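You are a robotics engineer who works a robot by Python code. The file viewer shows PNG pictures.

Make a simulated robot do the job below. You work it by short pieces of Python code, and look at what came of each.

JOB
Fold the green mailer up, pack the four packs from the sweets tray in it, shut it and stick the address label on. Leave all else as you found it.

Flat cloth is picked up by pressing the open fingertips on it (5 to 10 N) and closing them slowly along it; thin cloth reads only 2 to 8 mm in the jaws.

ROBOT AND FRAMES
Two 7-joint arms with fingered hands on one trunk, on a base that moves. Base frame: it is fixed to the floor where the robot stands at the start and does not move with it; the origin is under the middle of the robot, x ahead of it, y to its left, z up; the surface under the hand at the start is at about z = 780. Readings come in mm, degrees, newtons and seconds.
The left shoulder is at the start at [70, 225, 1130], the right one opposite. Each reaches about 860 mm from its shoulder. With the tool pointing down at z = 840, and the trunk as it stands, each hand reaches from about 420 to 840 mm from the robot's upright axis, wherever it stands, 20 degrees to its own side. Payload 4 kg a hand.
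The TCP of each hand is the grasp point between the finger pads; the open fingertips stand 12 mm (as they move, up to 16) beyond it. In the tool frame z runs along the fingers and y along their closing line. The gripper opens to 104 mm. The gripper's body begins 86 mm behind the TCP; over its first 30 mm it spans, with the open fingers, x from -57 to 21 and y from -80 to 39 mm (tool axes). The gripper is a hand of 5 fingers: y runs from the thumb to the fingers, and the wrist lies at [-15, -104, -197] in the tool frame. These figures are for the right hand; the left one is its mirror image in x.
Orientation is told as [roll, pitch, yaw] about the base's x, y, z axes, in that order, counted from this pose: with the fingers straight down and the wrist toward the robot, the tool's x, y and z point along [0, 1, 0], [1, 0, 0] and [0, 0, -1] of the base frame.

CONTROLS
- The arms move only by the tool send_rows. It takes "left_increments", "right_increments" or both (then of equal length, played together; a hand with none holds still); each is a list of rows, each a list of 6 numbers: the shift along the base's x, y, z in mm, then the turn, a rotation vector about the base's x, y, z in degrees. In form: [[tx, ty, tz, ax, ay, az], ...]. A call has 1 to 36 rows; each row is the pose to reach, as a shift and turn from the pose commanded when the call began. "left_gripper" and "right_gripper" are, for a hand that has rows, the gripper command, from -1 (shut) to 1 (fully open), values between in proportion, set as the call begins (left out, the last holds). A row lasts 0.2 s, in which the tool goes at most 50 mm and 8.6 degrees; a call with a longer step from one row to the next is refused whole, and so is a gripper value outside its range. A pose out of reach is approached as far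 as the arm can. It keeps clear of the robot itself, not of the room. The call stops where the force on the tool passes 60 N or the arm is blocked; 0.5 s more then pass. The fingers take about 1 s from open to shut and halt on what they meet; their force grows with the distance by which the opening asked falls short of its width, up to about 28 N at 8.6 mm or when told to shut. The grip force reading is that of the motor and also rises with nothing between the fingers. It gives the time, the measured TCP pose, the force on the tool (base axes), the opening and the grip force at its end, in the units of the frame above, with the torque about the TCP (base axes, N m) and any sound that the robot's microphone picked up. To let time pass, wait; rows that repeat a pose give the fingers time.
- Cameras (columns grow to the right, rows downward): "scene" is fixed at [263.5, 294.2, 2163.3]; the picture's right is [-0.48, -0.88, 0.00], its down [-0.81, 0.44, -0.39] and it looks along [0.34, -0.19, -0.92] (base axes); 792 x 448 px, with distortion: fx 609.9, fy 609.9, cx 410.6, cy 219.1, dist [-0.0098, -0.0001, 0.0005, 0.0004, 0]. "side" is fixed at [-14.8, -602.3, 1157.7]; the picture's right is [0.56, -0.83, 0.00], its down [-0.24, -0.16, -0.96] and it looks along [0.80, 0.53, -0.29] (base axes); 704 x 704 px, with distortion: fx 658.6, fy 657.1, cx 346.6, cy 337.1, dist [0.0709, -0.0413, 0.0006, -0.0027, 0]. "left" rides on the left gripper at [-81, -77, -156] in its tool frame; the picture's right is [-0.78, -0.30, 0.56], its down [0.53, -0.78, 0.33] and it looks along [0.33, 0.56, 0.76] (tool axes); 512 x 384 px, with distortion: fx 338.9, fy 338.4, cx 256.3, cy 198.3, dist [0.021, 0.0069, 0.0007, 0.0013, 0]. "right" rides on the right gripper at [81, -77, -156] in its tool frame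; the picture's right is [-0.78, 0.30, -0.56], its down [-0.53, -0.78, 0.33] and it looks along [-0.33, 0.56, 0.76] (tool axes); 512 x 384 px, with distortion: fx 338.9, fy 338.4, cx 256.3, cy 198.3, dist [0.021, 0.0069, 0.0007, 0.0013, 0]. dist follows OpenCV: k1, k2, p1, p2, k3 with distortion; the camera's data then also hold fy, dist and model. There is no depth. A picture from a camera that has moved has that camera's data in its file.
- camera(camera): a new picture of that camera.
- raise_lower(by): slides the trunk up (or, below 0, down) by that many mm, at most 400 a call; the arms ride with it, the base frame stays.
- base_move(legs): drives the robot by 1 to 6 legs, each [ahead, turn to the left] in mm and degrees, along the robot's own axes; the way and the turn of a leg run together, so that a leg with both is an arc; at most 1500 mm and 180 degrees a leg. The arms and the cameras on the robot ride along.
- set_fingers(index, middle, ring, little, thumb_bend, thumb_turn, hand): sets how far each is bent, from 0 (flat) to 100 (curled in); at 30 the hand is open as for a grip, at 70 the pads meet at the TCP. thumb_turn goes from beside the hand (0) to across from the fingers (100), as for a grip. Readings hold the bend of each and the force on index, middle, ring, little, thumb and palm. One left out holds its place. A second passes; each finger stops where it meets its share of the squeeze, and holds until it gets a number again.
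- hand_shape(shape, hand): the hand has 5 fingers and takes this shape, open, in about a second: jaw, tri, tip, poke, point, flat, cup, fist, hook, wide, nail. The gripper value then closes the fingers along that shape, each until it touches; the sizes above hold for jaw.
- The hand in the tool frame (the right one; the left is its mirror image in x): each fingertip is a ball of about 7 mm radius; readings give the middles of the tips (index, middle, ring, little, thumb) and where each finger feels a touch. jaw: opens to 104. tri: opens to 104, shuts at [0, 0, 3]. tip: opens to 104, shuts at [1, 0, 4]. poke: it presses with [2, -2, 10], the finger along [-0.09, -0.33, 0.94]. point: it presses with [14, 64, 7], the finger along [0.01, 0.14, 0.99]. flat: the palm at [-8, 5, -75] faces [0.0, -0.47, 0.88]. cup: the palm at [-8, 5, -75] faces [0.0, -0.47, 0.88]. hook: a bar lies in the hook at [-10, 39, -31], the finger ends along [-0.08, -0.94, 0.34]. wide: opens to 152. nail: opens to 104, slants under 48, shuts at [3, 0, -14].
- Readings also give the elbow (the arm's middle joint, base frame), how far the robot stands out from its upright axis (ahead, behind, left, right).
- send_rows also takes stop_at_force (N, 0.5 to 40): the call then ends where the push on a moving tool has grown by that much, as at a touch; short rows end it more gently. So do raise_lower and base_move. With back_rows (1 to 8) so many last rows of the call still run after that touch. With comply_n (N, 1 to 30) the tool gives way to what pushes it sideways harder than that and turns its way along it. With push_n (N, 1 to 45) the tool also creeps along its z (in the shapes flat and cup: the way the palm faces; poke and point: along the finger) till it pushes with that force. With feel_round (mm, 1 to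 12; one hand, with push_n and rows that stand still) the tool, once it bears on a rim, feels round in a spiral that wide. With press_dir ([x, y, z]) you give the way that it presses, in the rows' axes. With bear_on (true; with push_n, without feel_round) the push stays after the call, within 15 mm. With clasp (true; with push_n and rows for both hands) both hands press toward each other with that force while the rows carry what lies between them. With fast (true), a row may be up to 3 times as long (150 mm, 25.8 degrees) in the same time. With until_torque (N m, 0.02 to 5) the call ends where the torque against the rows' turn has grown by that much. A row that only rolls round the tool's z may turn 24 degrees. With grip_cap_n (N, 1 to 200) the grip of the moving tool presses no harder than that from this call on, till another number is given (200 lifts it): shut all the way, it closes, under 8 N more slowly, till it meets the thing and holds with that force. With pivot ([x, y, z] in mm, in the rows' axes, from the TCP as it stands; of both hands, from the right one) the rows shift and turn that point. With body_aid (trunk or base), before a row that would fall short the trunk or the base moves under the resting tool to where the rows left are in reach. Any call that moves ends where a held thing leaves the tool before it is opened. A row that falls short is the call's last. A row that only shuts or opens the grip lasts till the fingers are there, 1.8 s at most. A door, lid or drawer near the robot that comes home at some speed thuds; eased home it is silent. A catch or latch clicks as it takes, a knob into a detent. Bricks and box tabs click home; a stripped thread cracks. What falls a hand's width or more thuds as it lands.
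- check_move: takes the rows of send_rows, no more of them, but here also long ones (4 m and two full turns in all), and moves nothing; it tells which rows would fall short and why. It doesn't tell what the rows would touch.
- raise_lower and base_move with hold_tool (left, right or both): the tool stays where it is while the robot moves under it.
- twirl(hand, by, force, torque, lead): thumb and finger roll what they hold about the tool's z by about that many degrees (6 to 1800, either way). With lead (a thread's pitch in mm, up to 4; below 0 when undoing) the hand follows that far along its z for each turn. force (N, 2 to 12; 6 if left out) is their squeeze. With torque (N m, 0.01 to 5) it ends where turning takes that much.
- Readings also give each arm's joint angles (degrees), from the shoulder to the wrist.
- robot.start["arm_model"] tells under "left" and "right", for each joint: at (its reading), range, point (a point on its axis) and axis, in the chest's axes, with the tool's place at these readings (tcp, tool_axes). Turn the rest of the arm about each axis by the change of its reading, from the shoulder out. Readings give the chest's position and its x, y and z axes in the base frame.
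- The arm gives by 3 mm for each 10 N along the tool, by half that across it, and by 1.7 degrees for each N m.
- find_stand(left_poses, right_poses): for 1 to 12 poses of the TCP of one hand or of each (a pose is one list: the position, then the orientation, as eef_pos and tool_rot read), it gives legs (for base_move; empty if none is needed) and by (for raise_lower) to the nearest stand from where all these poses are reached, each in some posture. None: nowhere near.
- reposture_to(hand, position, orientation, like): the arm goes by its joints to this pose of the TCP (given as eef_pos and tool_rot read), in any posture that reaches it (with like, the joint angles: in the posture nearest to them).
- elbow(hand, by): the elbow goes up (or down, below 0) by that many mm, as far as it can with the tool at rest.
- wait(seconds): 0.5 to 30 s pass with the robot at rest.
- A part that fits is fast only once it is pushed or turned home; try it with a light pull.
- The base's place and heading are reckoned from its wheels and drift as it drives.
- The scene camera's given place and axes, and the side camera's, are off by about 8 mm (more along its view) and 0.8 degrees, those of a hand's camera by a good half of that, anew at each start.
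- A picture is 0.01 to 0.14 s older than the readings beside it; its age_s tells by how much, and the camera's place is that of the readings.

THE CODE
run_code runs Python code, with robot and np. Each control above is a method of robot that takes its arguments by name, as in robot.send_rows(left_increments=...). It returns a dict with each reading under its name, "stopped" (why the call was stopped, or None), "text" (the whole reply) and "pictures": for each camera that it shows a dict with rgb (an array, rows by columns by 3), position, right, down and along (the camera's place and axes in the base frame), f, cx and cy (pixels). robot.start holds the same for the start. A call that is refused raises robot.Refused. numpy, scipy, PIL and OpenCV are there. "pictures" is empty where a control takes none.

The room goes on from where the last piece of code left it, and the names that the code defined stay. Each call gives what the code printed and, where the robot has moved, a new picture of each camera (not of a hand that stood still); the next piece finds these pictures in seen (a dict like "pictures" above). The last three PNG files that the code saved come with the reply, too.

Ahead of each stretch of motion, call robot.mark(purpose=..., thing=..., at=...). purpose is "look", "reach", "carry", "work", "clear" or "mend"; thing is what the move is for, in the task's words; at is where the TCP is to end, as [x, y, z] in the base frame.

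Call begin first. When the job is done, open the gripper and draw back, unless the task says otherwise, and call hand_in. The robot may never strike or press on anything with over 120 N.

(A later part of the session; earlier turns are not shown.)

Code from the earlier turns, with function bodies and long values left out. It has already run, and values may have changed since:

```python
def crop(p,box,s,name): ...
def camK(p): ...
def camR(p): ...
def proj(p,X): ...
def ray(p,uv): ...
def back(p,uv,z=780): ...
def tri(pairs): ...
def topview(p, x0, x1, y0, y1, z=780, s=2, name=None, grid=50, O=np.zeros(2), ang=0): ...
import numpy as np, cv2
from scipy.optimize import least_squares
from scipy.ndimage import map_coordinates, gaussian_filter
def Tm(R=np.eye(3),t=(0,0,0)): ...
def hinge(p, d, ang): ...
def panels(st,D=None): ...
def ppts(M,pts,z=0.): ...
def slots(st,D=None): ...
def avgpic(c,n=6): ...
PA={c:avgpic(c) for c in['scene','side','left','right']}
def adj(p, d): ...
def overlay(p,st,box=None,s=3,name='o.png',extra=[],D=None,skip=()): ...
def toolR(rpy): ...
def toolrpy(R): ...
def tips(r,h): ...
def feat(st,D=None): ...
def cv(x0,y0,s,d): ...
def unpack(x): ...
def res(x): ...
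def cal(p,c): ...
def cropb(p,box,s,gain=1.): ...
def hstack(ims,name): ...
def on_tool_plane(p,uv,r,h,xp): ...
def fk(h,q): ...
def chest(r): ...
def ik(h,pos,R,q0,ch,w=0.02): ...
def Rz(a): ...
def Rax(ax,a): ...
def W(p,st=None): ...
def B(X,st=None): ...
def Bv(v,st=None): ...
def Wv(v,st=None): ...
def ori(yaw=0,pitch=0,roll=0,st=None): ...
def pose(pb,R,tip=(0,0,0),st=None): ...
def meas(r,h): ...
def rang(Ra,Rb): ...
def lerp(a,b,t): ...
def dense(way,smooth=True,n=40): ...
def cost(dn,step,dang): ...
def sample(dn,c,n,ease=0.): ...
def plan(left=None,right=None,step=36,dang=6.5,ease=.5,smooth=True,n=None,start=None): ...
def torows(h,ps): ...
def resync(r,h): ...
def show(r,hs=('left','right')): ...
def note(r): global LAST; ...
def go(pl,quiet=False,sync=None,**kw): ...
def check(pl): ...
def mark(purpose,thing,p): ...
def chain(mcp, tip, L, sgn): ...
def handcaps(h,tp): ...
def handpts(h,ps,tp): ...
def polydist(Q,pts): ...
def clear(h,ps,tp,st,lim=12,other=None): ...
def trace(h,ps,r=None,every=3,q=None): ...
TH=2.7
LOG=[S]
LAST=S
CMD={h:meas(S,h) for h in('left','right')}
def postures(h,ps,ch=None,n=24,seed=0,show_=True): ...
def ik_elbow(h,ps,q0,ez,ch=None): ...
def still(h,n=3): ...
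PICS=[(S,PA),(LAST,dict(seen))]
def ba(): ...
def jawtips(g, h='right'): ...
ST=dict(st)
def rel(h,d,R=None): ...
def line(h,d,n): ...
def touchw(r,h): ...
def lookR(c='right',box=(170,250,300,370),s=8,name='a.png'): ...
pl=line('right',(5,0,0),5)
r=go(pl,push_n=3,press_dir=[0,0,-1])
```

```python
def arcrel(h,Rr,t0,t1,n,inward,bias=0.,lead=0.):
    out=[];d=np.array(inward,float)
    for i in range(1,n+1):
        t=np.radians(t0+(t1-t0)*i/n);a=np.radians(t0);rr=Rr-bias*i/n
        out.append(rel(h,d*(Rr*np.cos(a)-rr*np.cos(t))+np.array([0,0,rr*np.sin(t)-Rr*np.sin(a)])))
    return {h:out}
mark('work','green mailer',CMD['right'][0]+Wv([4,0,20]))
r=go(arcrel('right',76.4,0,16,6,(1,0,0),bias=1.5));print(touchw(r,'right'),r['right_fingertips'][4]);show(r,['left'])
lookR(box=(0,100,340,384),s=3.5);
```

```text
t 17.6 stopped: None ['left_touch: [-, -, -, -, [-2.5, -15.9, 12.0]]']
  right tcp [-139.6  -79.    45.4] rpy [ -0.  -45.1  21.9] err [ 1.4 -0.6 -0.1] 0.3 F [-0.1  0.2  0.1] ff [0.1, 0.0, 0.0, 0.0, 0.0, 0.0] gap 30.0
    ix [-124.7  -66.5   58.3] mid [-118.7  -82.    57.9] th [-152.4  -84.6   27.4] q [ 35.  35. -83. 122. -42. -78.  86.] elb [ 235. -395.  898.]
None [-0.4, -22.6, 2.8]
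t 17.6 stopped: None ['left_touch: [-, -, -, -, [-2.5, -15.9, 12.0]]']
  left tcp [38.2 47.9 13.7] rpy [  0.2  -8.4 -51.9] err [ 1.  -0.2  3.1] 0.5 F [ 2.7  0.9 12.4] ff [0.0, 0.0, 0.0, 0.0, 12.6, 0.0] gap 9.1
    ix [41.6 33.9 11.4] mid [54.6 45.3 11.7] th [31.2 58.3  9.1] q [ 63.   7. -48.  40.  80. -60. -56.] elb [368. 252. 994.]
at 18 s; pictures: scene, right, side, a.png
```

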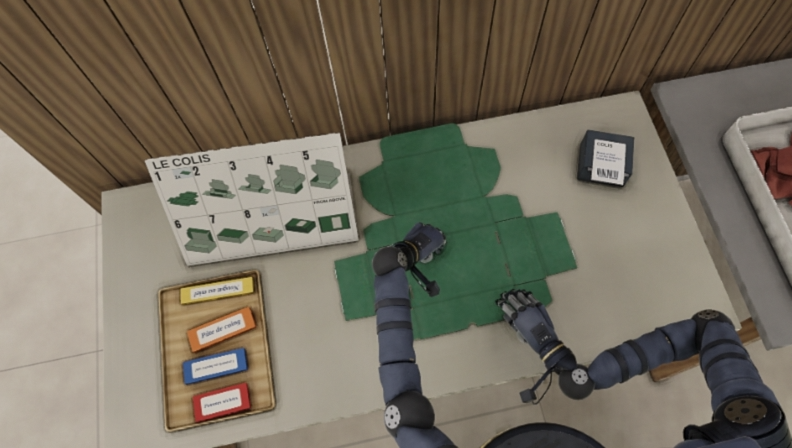

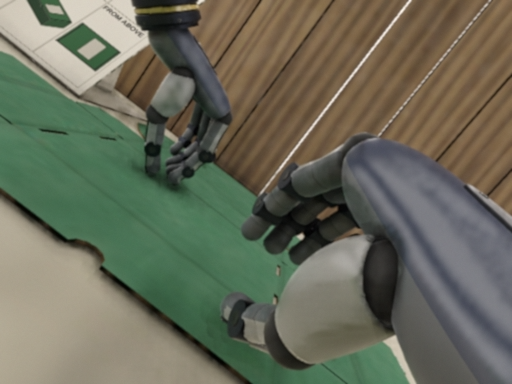

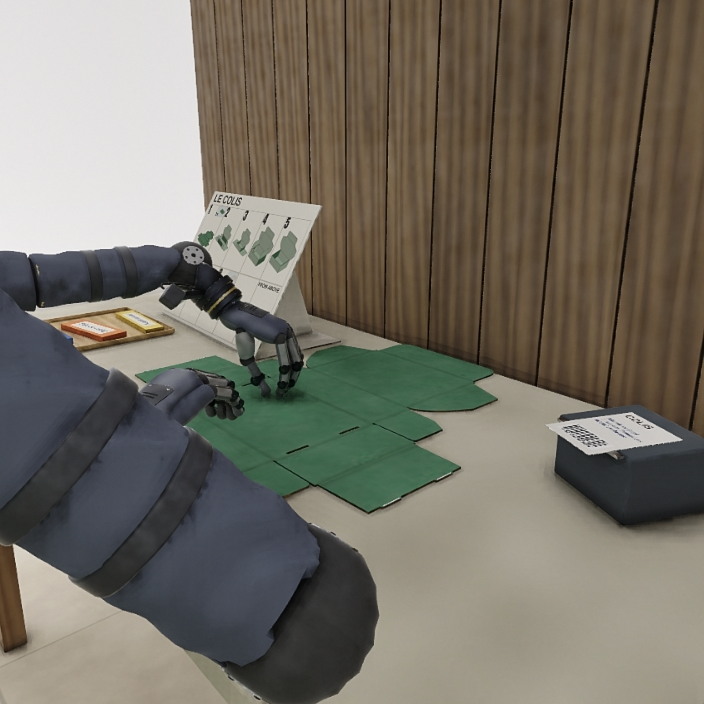

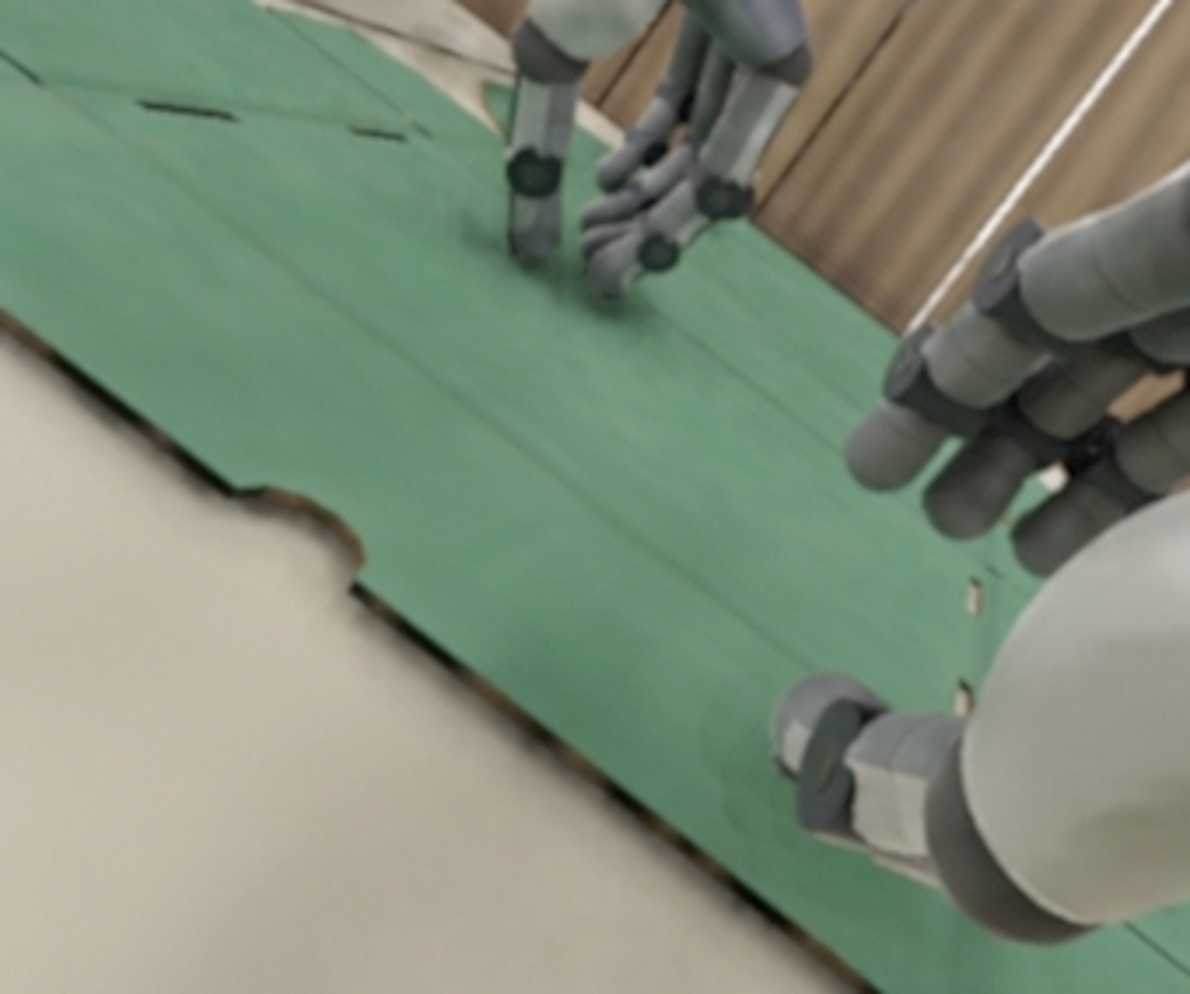

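```python
lib4=r'''
def green(p):
    a=p['rgb'].astype(float);s=a.sum(-1)+30
    return (a[...,1]-(a[...,0]+a[...,2])/2)
def robotpts(r):
    out=[]
    for h in('left','right'):
        P,Rr,N=handpts(h,meas(r,h),r[h+'_fingertips']);out.append(np.c_[P,Rr+3])
        c,C=chest(r);pts=fk(h,r[h+'_joint angles'])[2]@C.T+c
        for a,b in((pts[1],pts[3]),(pts[3],pts[5])): out.append(np.c_[a+(b-a)*np.linspace(0,1,20)[:,None],np.full(20,64)])
    return np.vstack(out)
def hidden(p,X,RP,P=None,own=None):
    o=p['position'];d=X-o;L=np.linalg.norm(d,axis=1);d=d/L[:,None]
    Q=RP[np.linalg.norm(RP[:,:3]-o,axis=1)>RP[:,3]+8]
    t=(Q[:,:3]-o)@d.T;d2=((Q[:,:3]-o)**2).sum(1)[:,None]-t*t
    h=((d2<Q[:,3:]**2)&(t>0)&(t<L+Q[:,3:])).any(0)
    if P:
        for k,(M,pts,fl) in P.items():
            if k==own: continue
            n=M[:3,2];tt=((M[:3,3]-o)@n)/(d@n+1e-9);Y=(o+d*tt[:,None]-M[:3,3])@M[:3,:3];Y[:,2]=-TH/2
            h|=(polydist(Y,pts)<1e-6)&(tt>0)&(tt<L-6)
    return h
def fit(st,free,views=(),clicks=(),lines=(),r=None,rng=(8,4,2.5),prior=None,verbose=True):
    st=dict(st);st0=dict(st);r=r or LAST;RP=robotpts(r)
    for R_ in rng:
        E=[];P=panels(st)
        for p in views:
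            g=gaussian_filter(green(p),.5);Hh,Ww=g.shape
            for k,(M,pts,fl) in P.items():
                cen=ppts(M,[np.mean(pts,0)])[0]
                zf=0. if (p['position']-cen)@M[:3,2]>0 else -TH
                for i,f in enumerate(fl):
                    if f==2: continue
                    a=np.array(pts[i],float);b=np.array(pts[(i+1)%len(pts)],float);l=np.linalg.norm(b-a)
                    if l<22: continue
                    ts=np.linspace(5/l,1-5/l,int(l/9));q=a+(b-a)*ts[:,None]
                    X=ppts(M,q,zf);ok=~hidden(p,X,RP,P,k)&((X-p['position'])@p['along']>30)
                    uv=proj(p,X);tn=proj(p,ppts(M,q+(b-a)/l,zf))-uv;tn/=np.linalg.norm(tn,axis=1,keepdims=True);n=np.c_[-tn[:,1],tn[:,0]]
                    n*=np.sign(((uv-proj(p,ppts(M,q+(np.mean(pts,0)-q)*.05,zf)))*n).sum(1))[:,None]
                    for j in np.where(ok)[0]:
                        if not(R_+4<uv[j,0]<Ww-R_-4 and R_+4<uv[j,1]<Hh-R_-4): continue
                        s=np.arange(-R_-2,R_+2.01,.25);pr=map_coordinates(g,(uv[j]+s[:,None]*n[j])[:,::-1].T,order=1)
                        hi=pr[:6].mean();lo=pr[-6:].mean()
                        if hi<14 or lo>hi*.4: continue
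                        kk=np.argmax(pr<(hi+lo)/2)
                        if kk<4 or (pr[kk:]>hi*.75).any(): continue
                        x=s[kk-1]+.25*(pr[kk-1]-(hi+lo)/2)/(pr[kk-1]-pr[kk])
                        E.append((id(p),k,q[j],zf,uv[j]+x*n[j],n[j]))
        vs={id(p):p for p in views};Gp={}
        for e in E: Gp.setdefault(e[:2],[]).append(e)
        Gp={k:(np.array([np.r_[e[2],e[3],1] for e in v]),np.array([e[4] for e in v]),np.array([e[5] for e in v])) for k,v in Gp.items()}
        def res(x):
            s=dict(st);s.update(zip(free,x));P=panels(s);o=[]
            for (pi,k),(q,uv,n) in Gp.items(): o+=list(((proj(vs[pi],(q@P[k][0].T)[:,:3])-uv)*n).sum(1)/.8)
            if clicks:
                F=feat(s)
                for p,d in clicks:
                    for n,uv in d.items(): o+=list((proj(p,F[n])-uv)/.4)
            for p,k,i,uv in lines:
                M,pts,fl=P[k];a,b=ppts(M,[pts[i],pts[(i+1)%len(pts)]]);d=ray(p,uv)[0];n=np.cross(a-p['position'],b-p['position']);o.append(d@n/np.linalg.norm(n)*p['f']/.5)
            o+=[(s[k]-st0.get(k,0))/((prior or {}).get(k,60)) for k in free];return np.array(o)
        s=least_squares(res,[st.get(k,0.) for k in free],loss='cauchy',f_scale=1.5);st.update(zip(free,[float(v) for v in s.x]))
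    sd=np.sqrt(np.diag(np.linalg.pinv(s.jac.T@s.jac)))
    if verbose: print('fit n',len(E),'med',np.median(np.abs(s.fun)).round(2),{k:(round(st[k],1),round(float(e),1)) for k,e in zip(free,sd)})
    return st
def snap(cs=('scene','side','left','right'),n=3): return {c:cal(avgpic(c,n),c) for c in cs}
'''
exec(lib4)
V=snap()
ST0=dict(ST)
s1=fit(dict(ST,yaw=ST['yaw']+2,x=ST['x']+2),['x','y','yaw','front','eFR','sR','back'],[V[c] for c in V])
for c in V: fit(s1,['x','y','yaw'],[V[c]])
overlay(V['right'],s1,(0,0,340,384),3,'a.png');overlay(V['scene'],s1,(320,110,600,360),4,'b.png');
```

```text
fit n 389 med 0.3 {'x': (649.9, 0.2), 'y': (-17.4, 0.2), 'yaw': (-14.7, 0.1), 'front': (0.6, 0.1), 'eFR': (2.5, 2.7), 'sR': (0.3, 0.1), 'back': (0.2, 0.0)}
fit n 171 med 0.24 {'x': (649.7, 0.2), 'y': (-17.8, 0.3), 'yaw': (-14.6, 0.1)}
fit n 130 med 0.26 {'x': (649.5, 0.4), 'y': (-17.5, 0.4), 'yaw': (-14.6, 0.1)}
fit n 39 med 0.52 {'x': (654.1, 0.7), 'y': (-13.3, 0.4), 'yaw': (-15.9, 0.1)}
fit n 54 med 0.23 {'x': (651.8, 0.5), 'y': (-13.0, 1.0), 'yaw': (-15.5, 0.2)}
at 18 s; pictures: a.png, b.png
```

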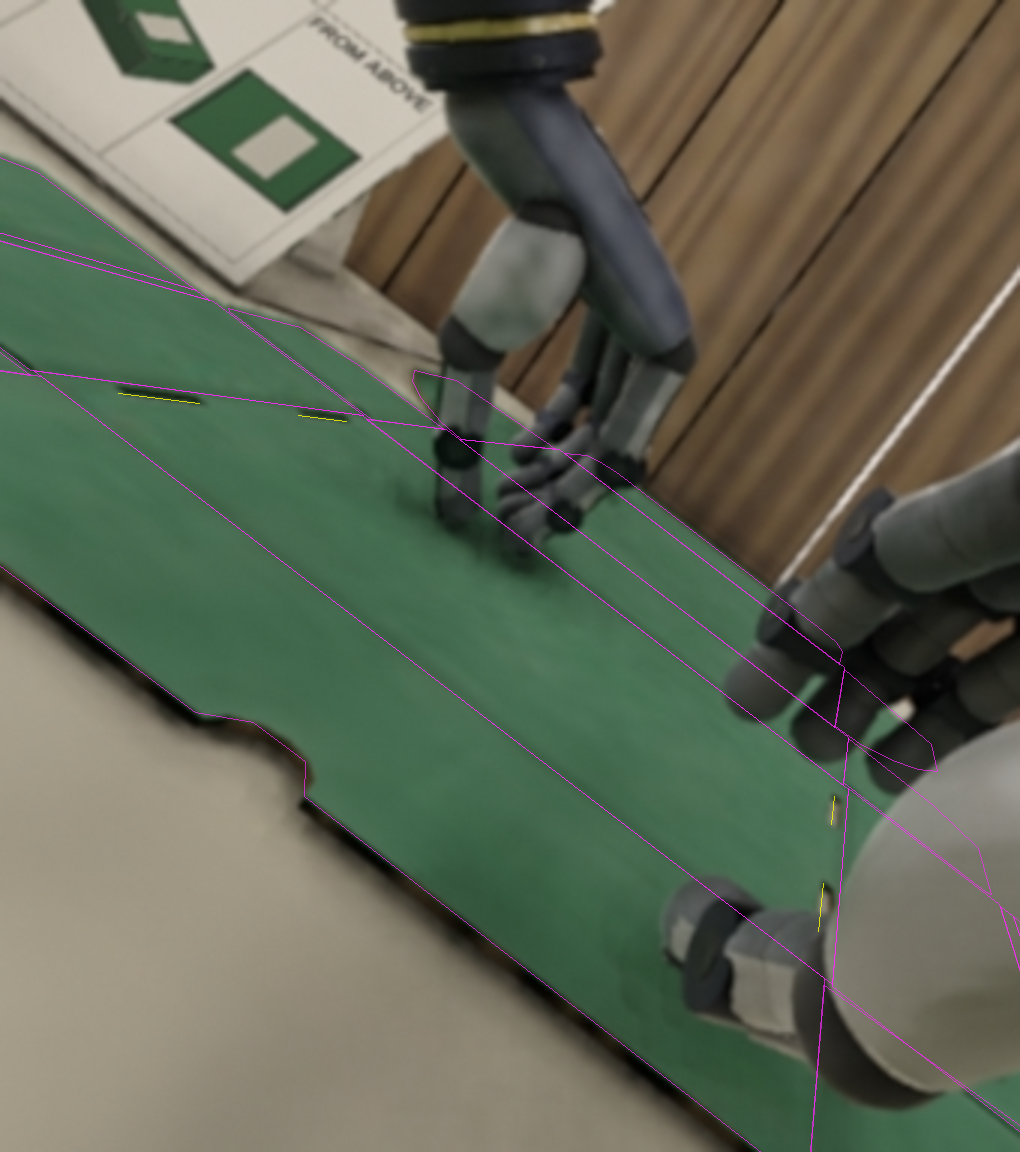

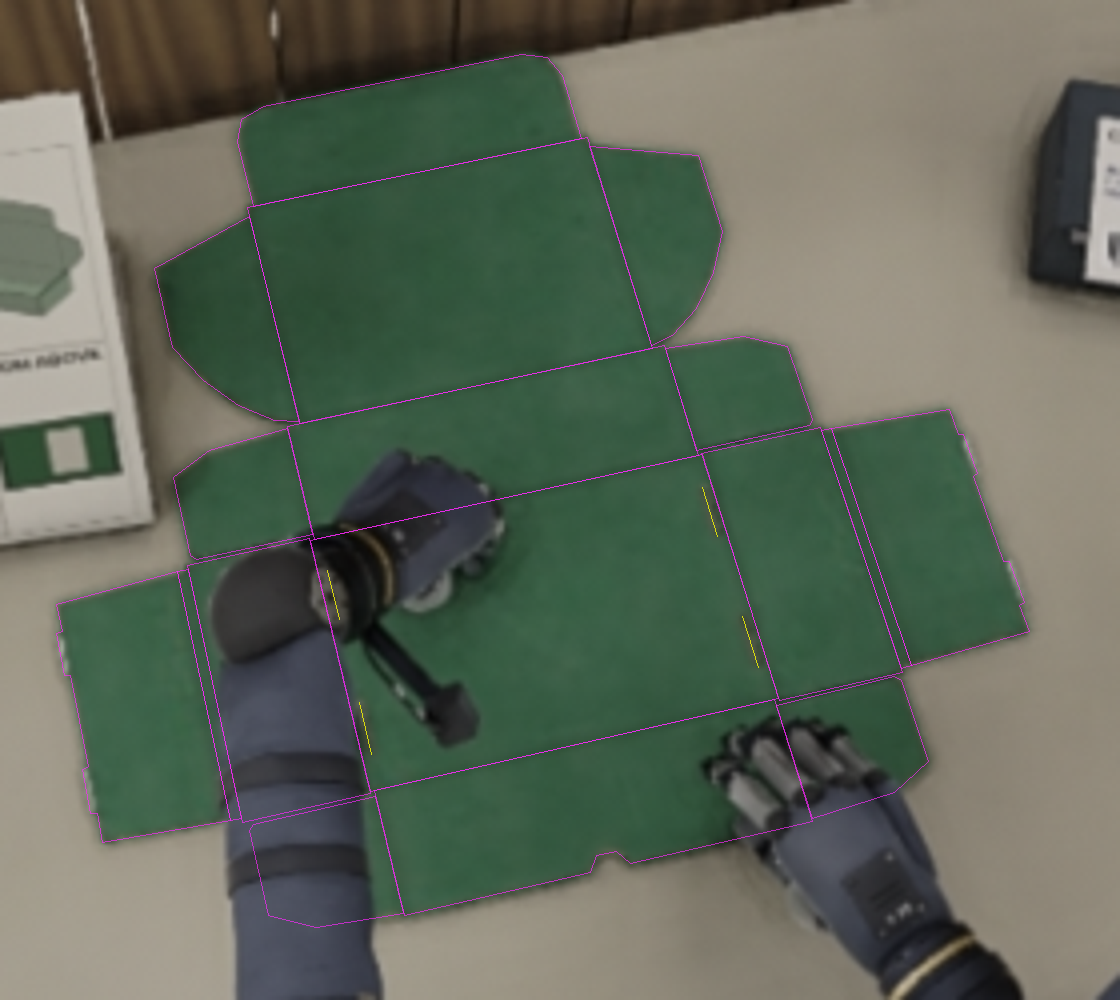

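```python
ST=dict(x=650.0,y=-17.3,z=783.2,yaw=-14.7);TH=3.0;ZT=780.2
mark('work','green mailer',CMD['left'][0])
r=go(still('left',4),push_n=28,press_dir=[0,0,-1],bear_on=True)
TT=np.array([-0.3,-22.6,2.9]);RR=ori(25,-47)
w=[pose((-168,-66,22),RR,TT),pose((-174,-48,7),RR,TT)]
mark('mend','green mailer',w[-1][0])
r=go(plan(right=w,step=14))
pl=line('right',(11,0,-1),6)
r=go(pl,push_n=2.5,press_dir=[0,0,-1]);print(touchw(r,'right'),r['right_fingertips'][4])
lookR(box=(0,100,340,384),s=3.5);
```

```text
t 18.8 stopped: None ['left_touch: [-, -, -, -, [-4.5, -15.1, 10.9]]']
  left tcp [36.3 47.8 12.7] rpy [  0.4  -8.3 -53.3] err [-0.2  0.9  7.9] 0.0 F [ 1.   3.4 26.4] ff [0.0, 0.1, 0.0, 0.1, 26.3, 0.0] gap 11.8
    ix [39.3 33.7 10.3] mid [52.6 44.7 10.7] th [29.4 57.7  9.2] q [ 63.   7. -48.  38.  80. -60. -57.] elb [368. 248. 990.]
t 20.7 stopped: None ['left_touch: [-, -, -, -, [-4.3, -16.5, 12.2]]']
  right tcp [-159.8  -44.2   26.1] rpy [ -0.3 -47.5  25.5] err [ 2.3 -2.1  0.6] 0.6 F [-0.  -0.7  0.1] ff [0.1, 0.1, 0.1, 0.1, 0.0, 0.0] gap 30.0
    ix [-146.2  -31.1   39.7] mid [-139.3  -46.2   39.4] th [-171.6  -50.3    7.5] q [ 34.  31. -86. 117. -48. -74.  90.] elb [ 235. -376.  891.]
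t 22.6 stopped: None ['left_touch: [-, -, -, -, [-1.9, -15.8, 12.3]]', 'right_touch: [-, -, -, -, [0.0, -26.2, 11.9]]']
  right tcp [-154.2  -43.2   25.4] rpy [  0.  -47.2  25.2] err [-1.5 -0.6  1.3] 0.0 F [-5.6 -1.6  4.2] ff [0.0, 0.1, 0.0, 0.1, 9.9, 0.0] gap 29.9
    ix [-140.4  -30.1   39. ] mid [-133.6  -45.3   38.5] th [-166.4  -48.6    6.6] q [ 34.  32. -85. 116. -47. -72.  90.] elb [ 235. -381.  892.]
[None, None, None, None, array([-162.4,  -47.1,   -1.9])] [0.4, -22.9, 3.0]
at 23 s; pictures: scene, right, side, a.png
```

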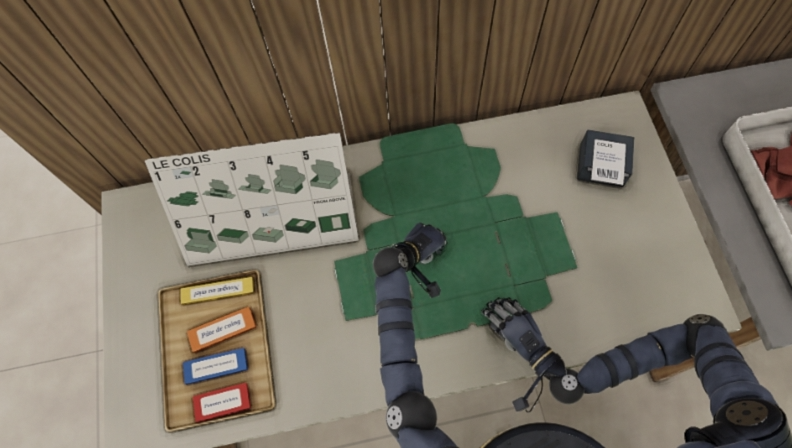

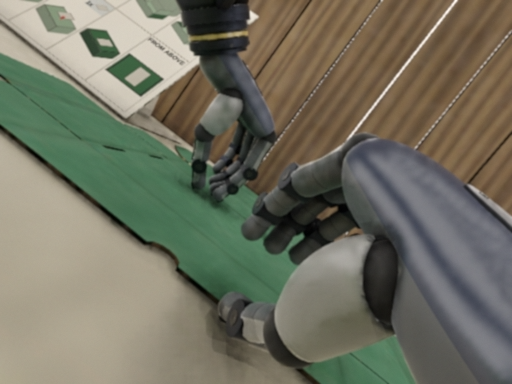

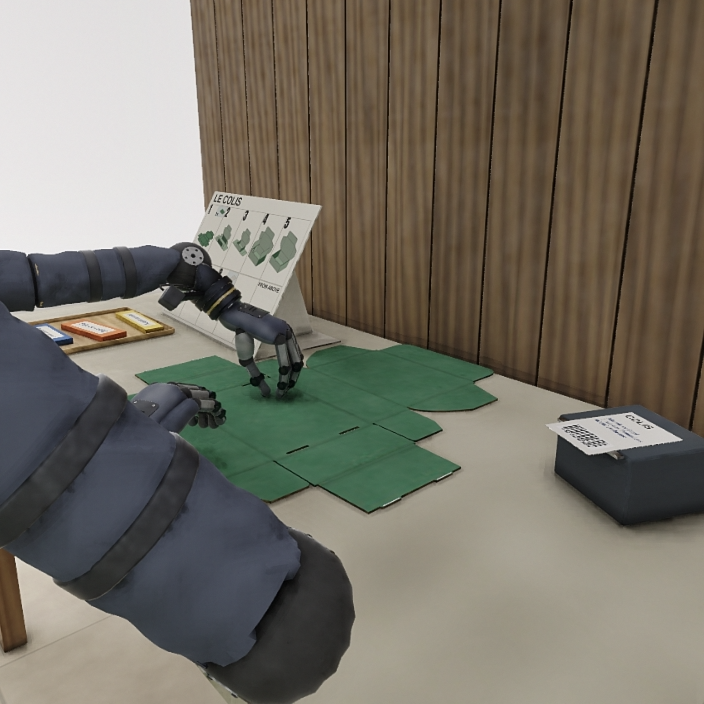

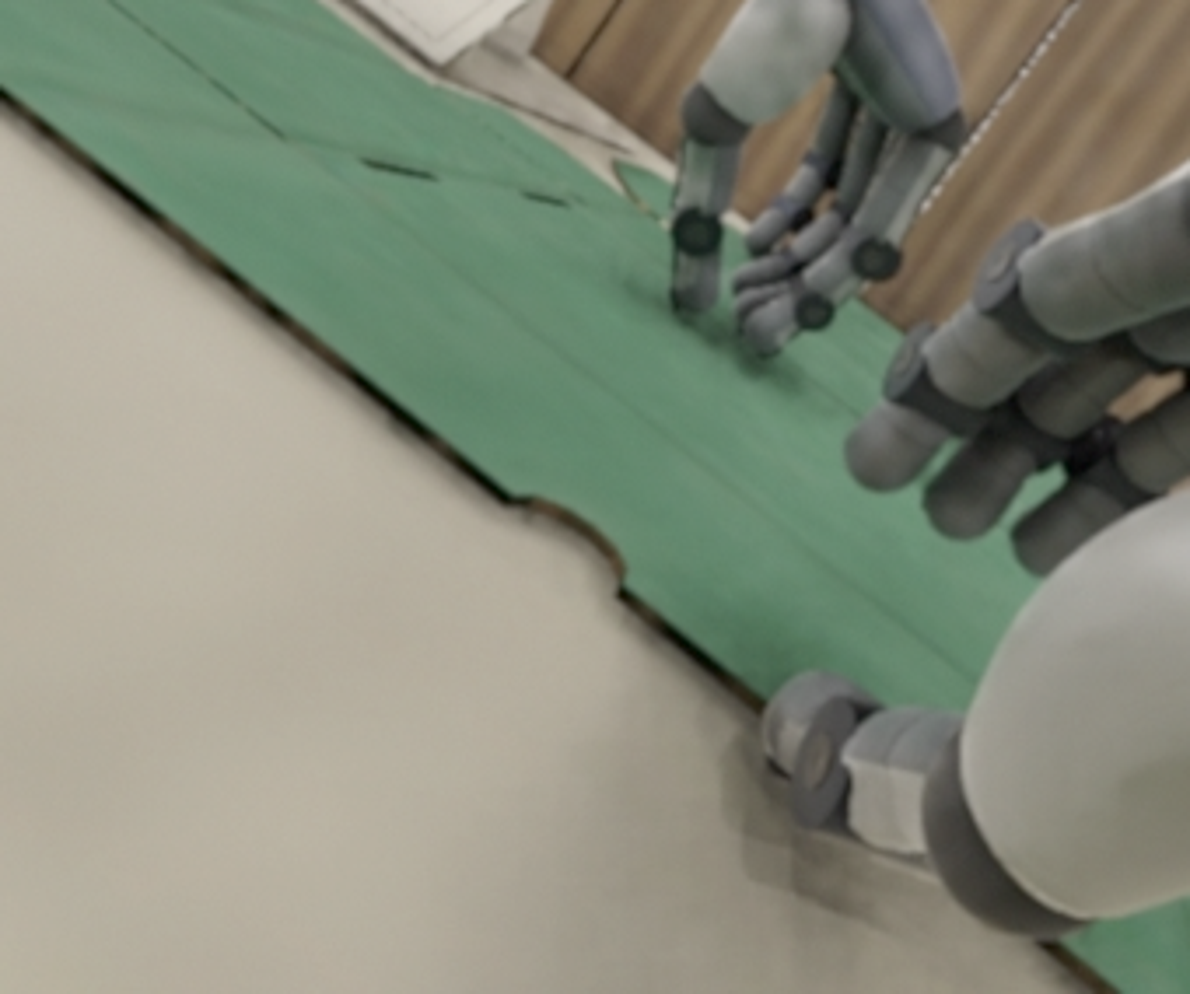

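```python
def pd(v): return [float(x) for x in Wv(v)]
def cs(a): return np.cos(np.radians(a)),np.sin(np.radians(a))
mark('work','green mailer',CMD['right'][0]+Wv([3,0,18]))
pl=arcrel('right',76.4,0,14,7,(1,0,0));pl['right']=[CMD['right']]*2+pl['right']+[pl['right'][-1]]*2
r=go(pl,push_n=10,press_dir=pd((cs(6)[0],0,-cs(6)[1])));print(touchw(r,'right'),r['right_fingertips'][4],Bv(r['right_mean force']));show(r,['left'])
lookR(box=(0,100,340,384),s=3.5);
```

```text
t 25.3 stopped: None ['left_touch: [-, -, -, -, [-4.8, -15.5, 11.0]]']
  right tcp [-136.2  -43.9   39.1] rpy [ -0.4 -47.4  25.3] err [0. 0. 0.] 0.0 F [-0.6 -0.4  1. ] ff [0.0, 0.0, 0.1, 0.1, 0.1, 0.0] gap 27.9
    ix [-122.5  -30.8   52.7] mid [-115.7  -46.    52.3] th [-147.9  -49.2   20.4] q [ 36.  32. -83. 116. -44. -72.  88.] elb [ 244. -383.  897.]
None [0.2, -22.5, 3.2] [ 0.08 -0.03 -0.1 ]
t 25.3 stopped: None ['left_touch: [-, -, -, -, [-4.8, -15.5, 11.0]]']
  left tcp [36.7 47.3 12.5] rpy [  0.5  -8.4 -53.4] err [0.2 0.4 7.7] 0.2 F [ 2.1  3.3 25.7] ff [0.1, 0.0, 0.0, 0.0, 26.7, 0.0] gap 11.6
    ix [39.7 33.2 10.1] mid [53.1 44.2 10.6] th [30.3 56.1  8.4] q [ 63.   6. -48.  38.  81. -60. -57.] elb [371. 249. 992.]
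at 25 s; pictures: scene, right, side, a.png
```

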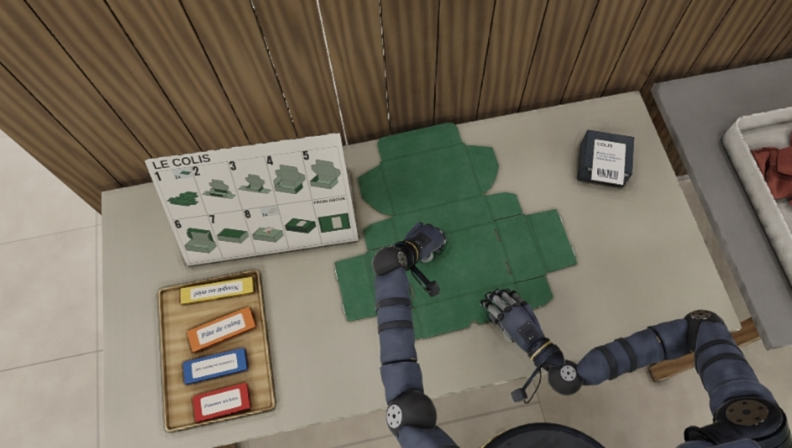

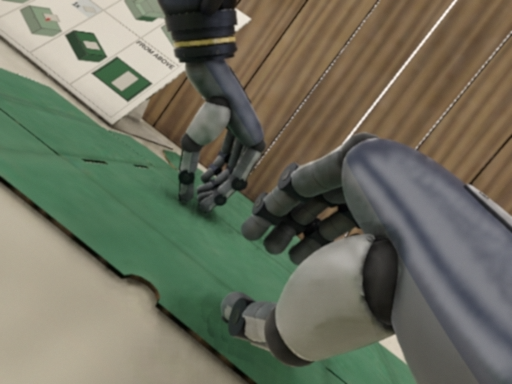

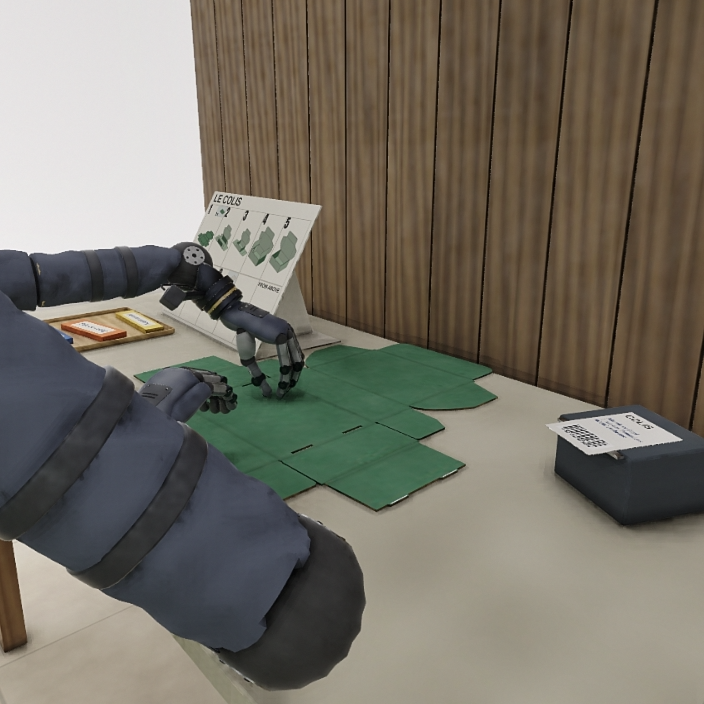

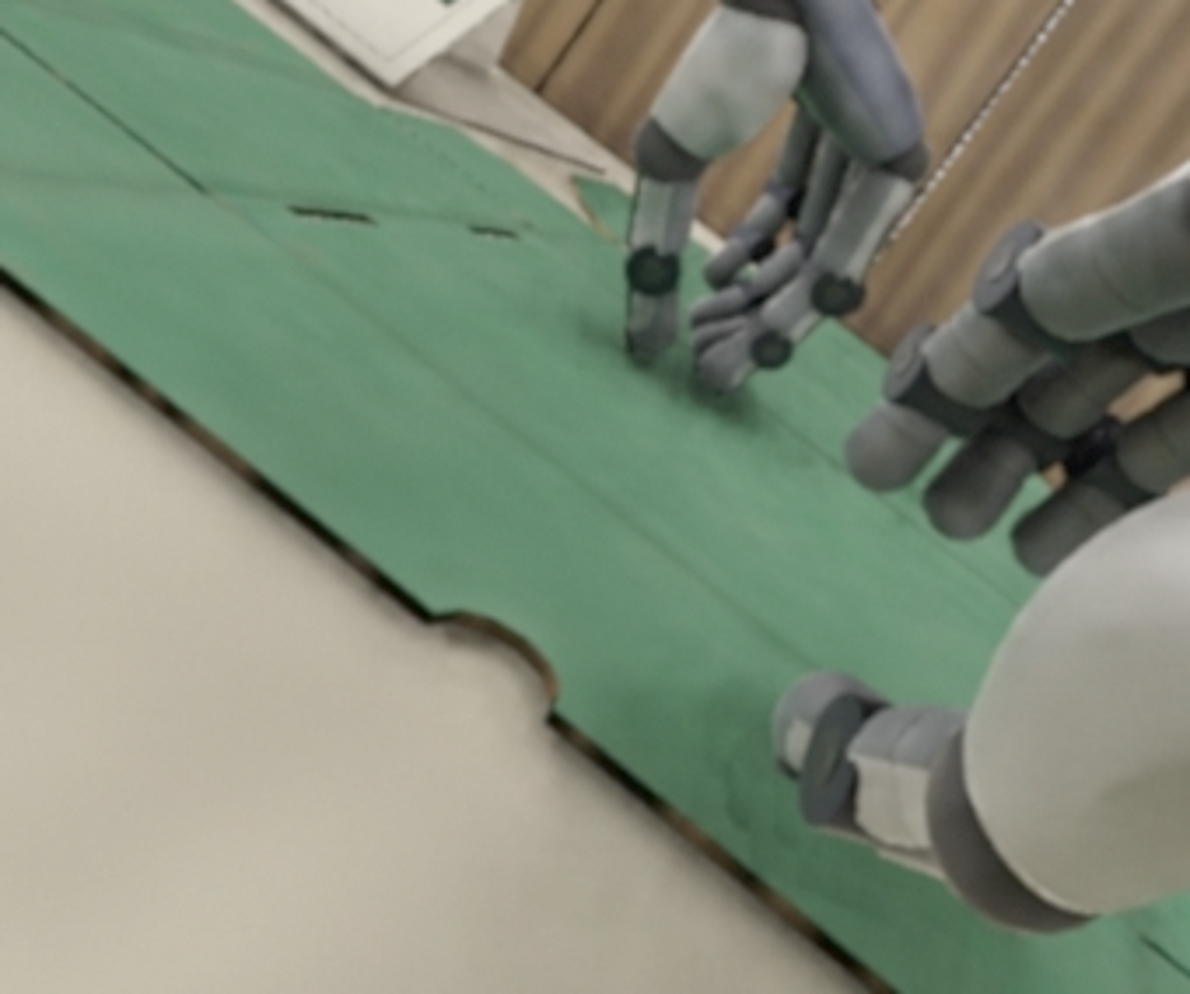

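```python
V=snap();PICS.append((LAST,V))
s1=fit(dict(ST,yaw=ST['yaw']+1.5,x=ST['x']+2),['x','y','yaw','front','eFR','sR','back'],[V[c] for c in V])
for c in V: fit(s1,['x','y','yaw'],[V[c]])
fit(s1,['x','y','yaw','front','z'],[V['right']],prior=dict(z=2))
hstack([cropb(V['right'],(90,250,230,370),8,1.3)],'a.png');overlay(V['side'],s1,(230,330,520,530),4,'b.png');
for k in (-3,-2,-1): print(LOG[k]['text'].split('right_eef_pos')[1][:700])
```

```text
fit n 387 med 0.35 {'x': (652.6, 0.2), 'y': (-19.2, 0.3), 'yaw': (-13.4, 0.1), 'front': (-0.2, 0.1), 'eFR': (3.9, 2.9), 'sR': (0.5, 0.1), 'back': (0.1, 0.0)}
fit n 171 med 0.27 {'x': (652.2, 0.2), 'y': (-20.2, 0.3), 'yaw': (-13.4, 0.1)}
fit n 129 med 0.2 {'x': (652.9, 0.4), 'y': (-19.2, 0.4), 'yaw': (-13.4, 0.1)}
fit n 37 med 0.43 {'x': (654.8, 0.8), 'y': (-13.5, 0.4), 'yaw': (-14.4, 0.2)}
fit n 53 med 0.28 {'x': (653.9, 0.3), 'y': (-14.2, 1.0), 'yaw': (-14.3, 0.2)}
fit n 52 med 0.21 {'x': (651.2, 5.7), 'y': (-16.3, 1.7), 'yaw': (-14.1, 0.2), 'front': (-0.1, 1.5), 'z': (784.1, 1.0)}
: [484.2, -19.5, 809.3]
right_tool_rot: [-0.3, -47.5, 10.8]
right_contact_force: [-0.2, -0.7, 0.1]
right_torque: [0.0, 0.01, 0.03]
right_finger_gap: 30.0
right_grasp_force: 0.0
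right_shape: jaw
right_bend: [58.0, 58.0, 58.0, 58.0, 58.0, 100.0]
right_finger forces: [0.1, 0.1, 0.1, 0.1, 0.0, 0.0]
right_fingertips: [[6.0, 22.2, 4.0], [-10.6, 21.7, 4.1], [-27.2, 23.1, -0.3], [-43.3, 25.1, -12.3], [-0.4, -22.6, 2.8]]
right_joint angles: [34.2, 31.3, -85.8, 116.9, -48.2, -73.9, 89.8]
right_elbow: [235.1, -376.3, 891.0]
right joints allow a turn about the tool's z of: [100.0, -130.0]
trunk travel left (down, up): [-625.0, 315.0]
robot x, y, heading: [-1.8, 2.3, -0.2]
stands out: [761.0, 270.0, 327.
: [489.9, -20.0, 808.6]
right_tool_rot: [0.0, -47.2, 10.5]
right_contact_force: [-5.8, -0.1, 4.2]
right_torque: [0.01, 0.21, -0.01]
right_finger_gap: 29.9
right_grasp_force: 0.0
right_shape: jaw
right_bend: [58.0, 58.0, 58.0, 58.0, 58.0, 100.0]
right_finger forces: [0.0, 0.1, 0.0, 0.1, 9.9, 0.0]
right_fingertips: [[6.0, 22.2, 4.0], [-10.6, 21.7, 4.1], [-27.2, 23.1, -0.3], [-43.3, 25.1, -12.3], [0.4, -22.9, 3.0]]
right_touch: [-, -, -, -, [0.0, -26.2, 11.9]]
right_joint angles: [34.5, 31.6, -85.0, 116.0, -47.2, -72.5, 90.3]
right_elbow: [235.3, -381.1, 891.9]
right joints allow a turn about the tool's z of: [100.0, -130.0]
trunk travel left (down, up): [-625.0, 315.0]
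robot x, y, heading: [-1
: [507.1, -25.2, 822.3]
right_tool_rot: [-0.4, -47.4, 10.6]
right_contact_force: [-0.7, -0.2, 1.0]
right_mean force: [0.07, -0.05, -0.1]
right_torque: [0.01, 0.0, -0.02]
right_finger_gap: 27.9
right_grasp_force: 0.0
right_shape: jaw
right_bend: [58.0, 58.0, 58.0, 58.0, 59.0, 100.0]
right_finger forces: [0.0, 0.0, 0.1, 0.1, 0.1, 0.0]
right_fingertips: [[6.0, 22.2, 4.0], [-10.6, 21.7, 4.1], [-27.2, 23.1, -0.3], [-43.3, 25.1, -12.3], [0.2, -22.5, 3.2]]
right_joint angles: [36.2, 32.0, -83.0, 116.5, -44.4, -71.5, 88.5]
right_elbow: [244.3, -382.6, 896.6]
right joints allow a turn about the tool's z of: [100.0, -120.0]
trunk travel left (down, up): [-625.0, 315.0]
robot x, y, heading: [-1.7, 2.3,
at 25 s; pictures: a.png, b.png
```

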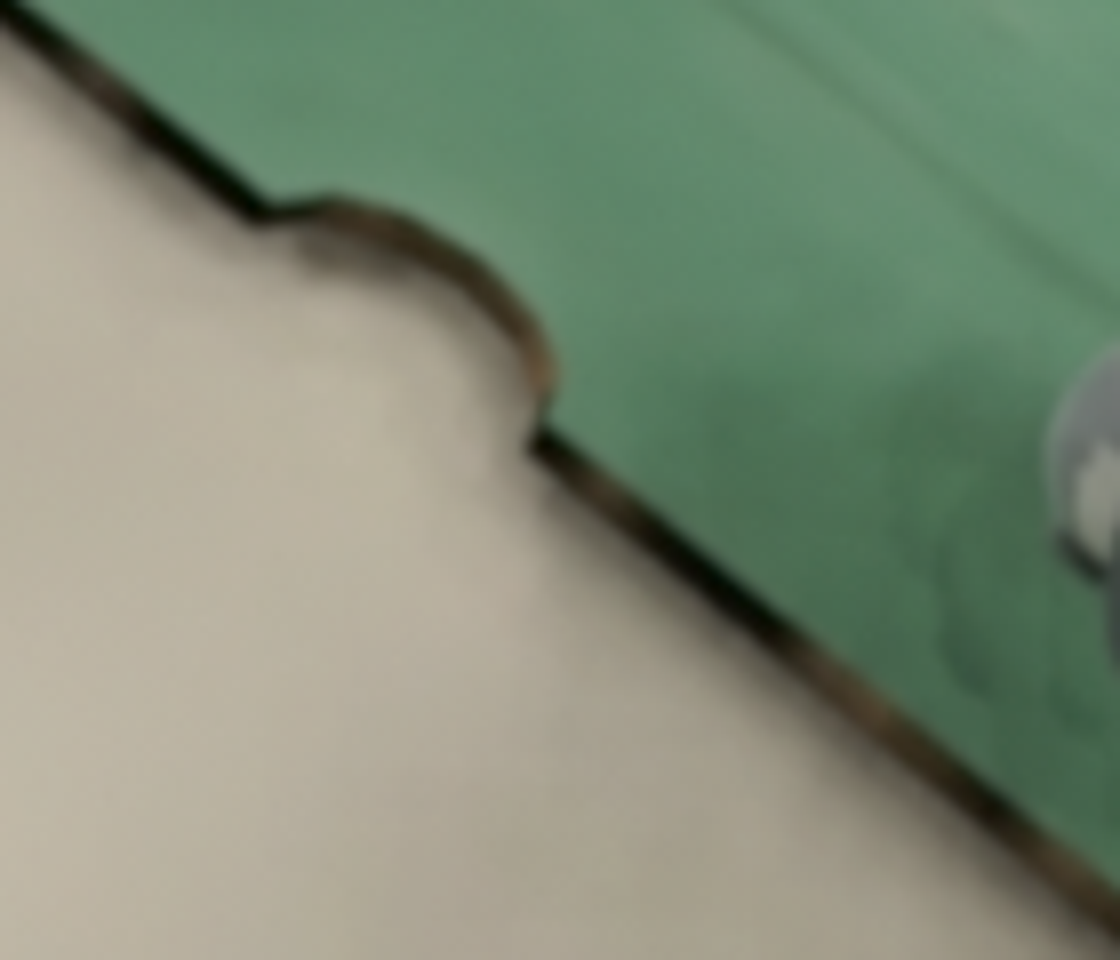

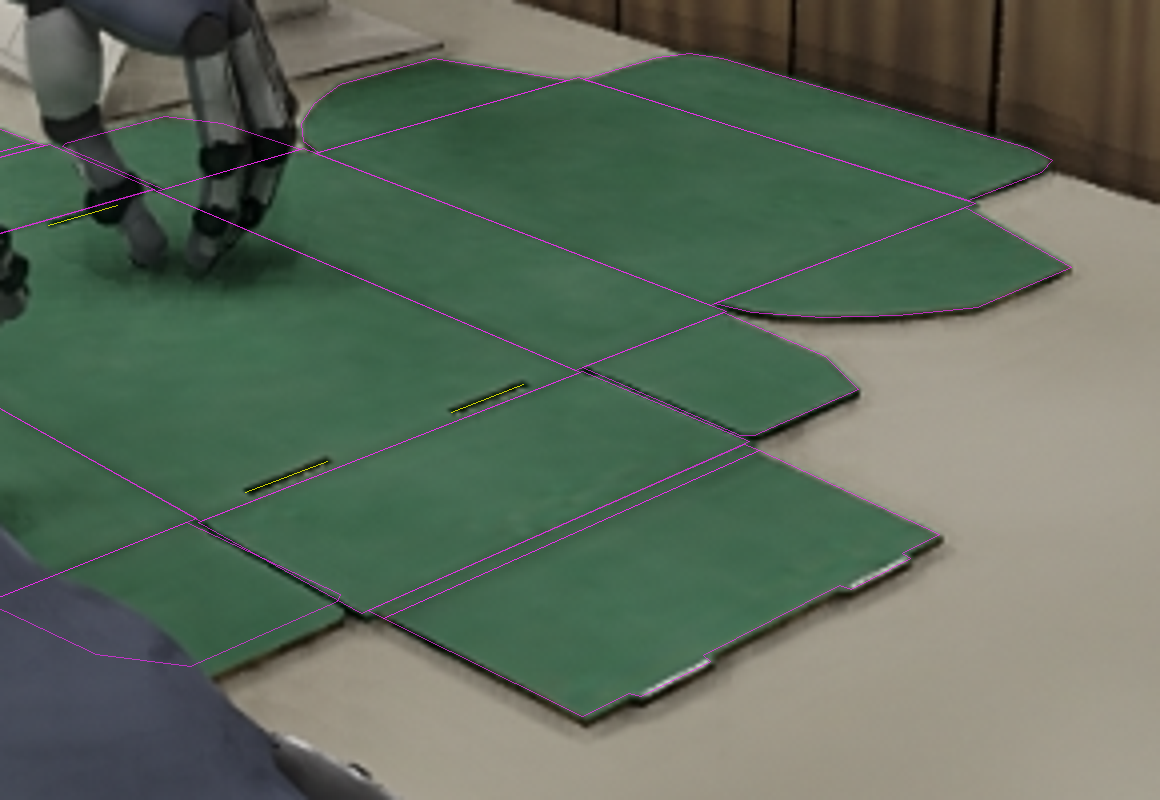

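```python
ST=dict(x=652.7,y=-19.0,z=783.0,yaw=-13.5);TH=2.5;ZT=780.5
TAB=dict(x=646.5,y=-15.6,z=783.0,yaw=-16.25)
# table front edge from the scene picture
ps=cal(PA['scene'],'scene');topview(ps,-340,-240,-450,450,z=780.5,s=1.6,name='a.png',O=np.array([TAB['x'],TAB['y']]),ang=TAB['yaw'],grid=20)
ps=cal(PA['side'],'side');topview(ps,-340,-240,-450,450,z=780.5,s=1.6,name='b.png',O=np.array([TAB['x'],TAB['y']]),ang=TAB['yaw'],grid=20)
p,R=CMD['left'];tt=np.array(LAST['left_fingertips'][4]);R2=ori(-54.6,-1.5)
p2=p+R@tt-R2@tt+[0,0,4.5]
mark('work','green mailer',p2+[-250,0,0])
r=go({'left':[lerp(CMD['left'],(p2,R2),t) for t in(.34,.67,1,1)]},push_n=11,press_dir=[0,0,-1],bear_on=True)
r=note(robot.base_move(legs=[[-140,0]]));print(r['text'])
for h in('left','right'): resync(r,h)
```

```text
t 26.8 stopped: None ['left_touch: [-, -, -, -, [-5.1, -19.5, 12.8]]']
  left tcp [33.1 45.8 15.1] rpy [ -0.2  -1.6 -54.8] err [ 0.5 -0.3  3.6] 0.0 F [ 3.5 -2.3 12.1] ff [0.1, 0.1, 0.0, 0.0, 11.6, 0.0] gap 7.3
    ix [35.5 31.9 11.3] mid [49.2 42.6 11.6] th [23.8 57.3 10.4] q [ 67.   3. -51.  33.  77. -63. -54.] elb [ 376.  230. 1010.]
clock: 28.7
left_eef_pos: [556.3, 22.4, 795.7]
left_tool_rot: [-0.4, -1.1, -68.2]
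left_contact_force: [-1.9, 3.3, 11.9]
left_torque: [0.26, 0.19, -0.01]
left_finger_gap: 10.4
left_grasp_force: 0.1
left_shape: jaw
left_bend: [66.0, 66.0, 66.0, 66.0, 66.0, 100.0]
left_finger forces: [0.0, 0.0, 0.0, 0.0, 12.3, 0.0]
left_fingertips: [[-6.0, 12.6, 4.2], [11.3, 11.8, 3.8], [27.1, 13.5, 0.7], [43.1, 15.5, -12.5], [-3.2, -16.8, 4.6]]
left_touch: [-, -, -, -, [-6.6, -20.6, 12.2]]
left_joint angles: [66.8, 3.5, -51.3, 33.2, 77.2, -63.8, -53.5]
left_elbow: [237.6, 230.9, 1011.2]
right_eef_pos: [369.1, -24.6, 822.5]
right_tool_rot: [-0.4, -47.3, 10.6]
right_contact_force: [0.5, -0.6, 0.9]
right_torque: [0.03, 0.01, 0.03]
right_finger_gap: 28.4
right_grasp_force: 0.2
right_shape: jaw
right_bend: [58.0, 58.0, 58.0, 58.0, 59.0, 100.0]
right_finger forces: [0.0, 0.0, 0.0, 0.1, 0.1, 0.0]
right_fingertips: [[6.0, 22.2, 4.0], [-10.6, 21.7, 4.1], [-27.2, 23.1, -0.3], [-43.3, 25.1, -12.3], [0.2, -22.5, 3.2]]
right_joint angles: [36.2, 32.0, -83.0, 116.5, -44.5, -71.5, 88.5]
right_elbow: [103.1, -383.6, 895.7]
trunk travel left (down, up): [-624.0, 316.0]
robot x, y, heading: [-137.1, -0.7, -0.2]
stands out: [762.0, 270.0, 309.0, 447.0]
chest position: [-141.0, 1.0, 1128.5]
chest axes: [[1.0, 0.0005, 0.0018], [-0.0005, 1.0, -0.0004], [-0.0018, 0.0004, 1.0]]
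at 29 s; pictures: scene, right, left, side, a.png, b.png
```

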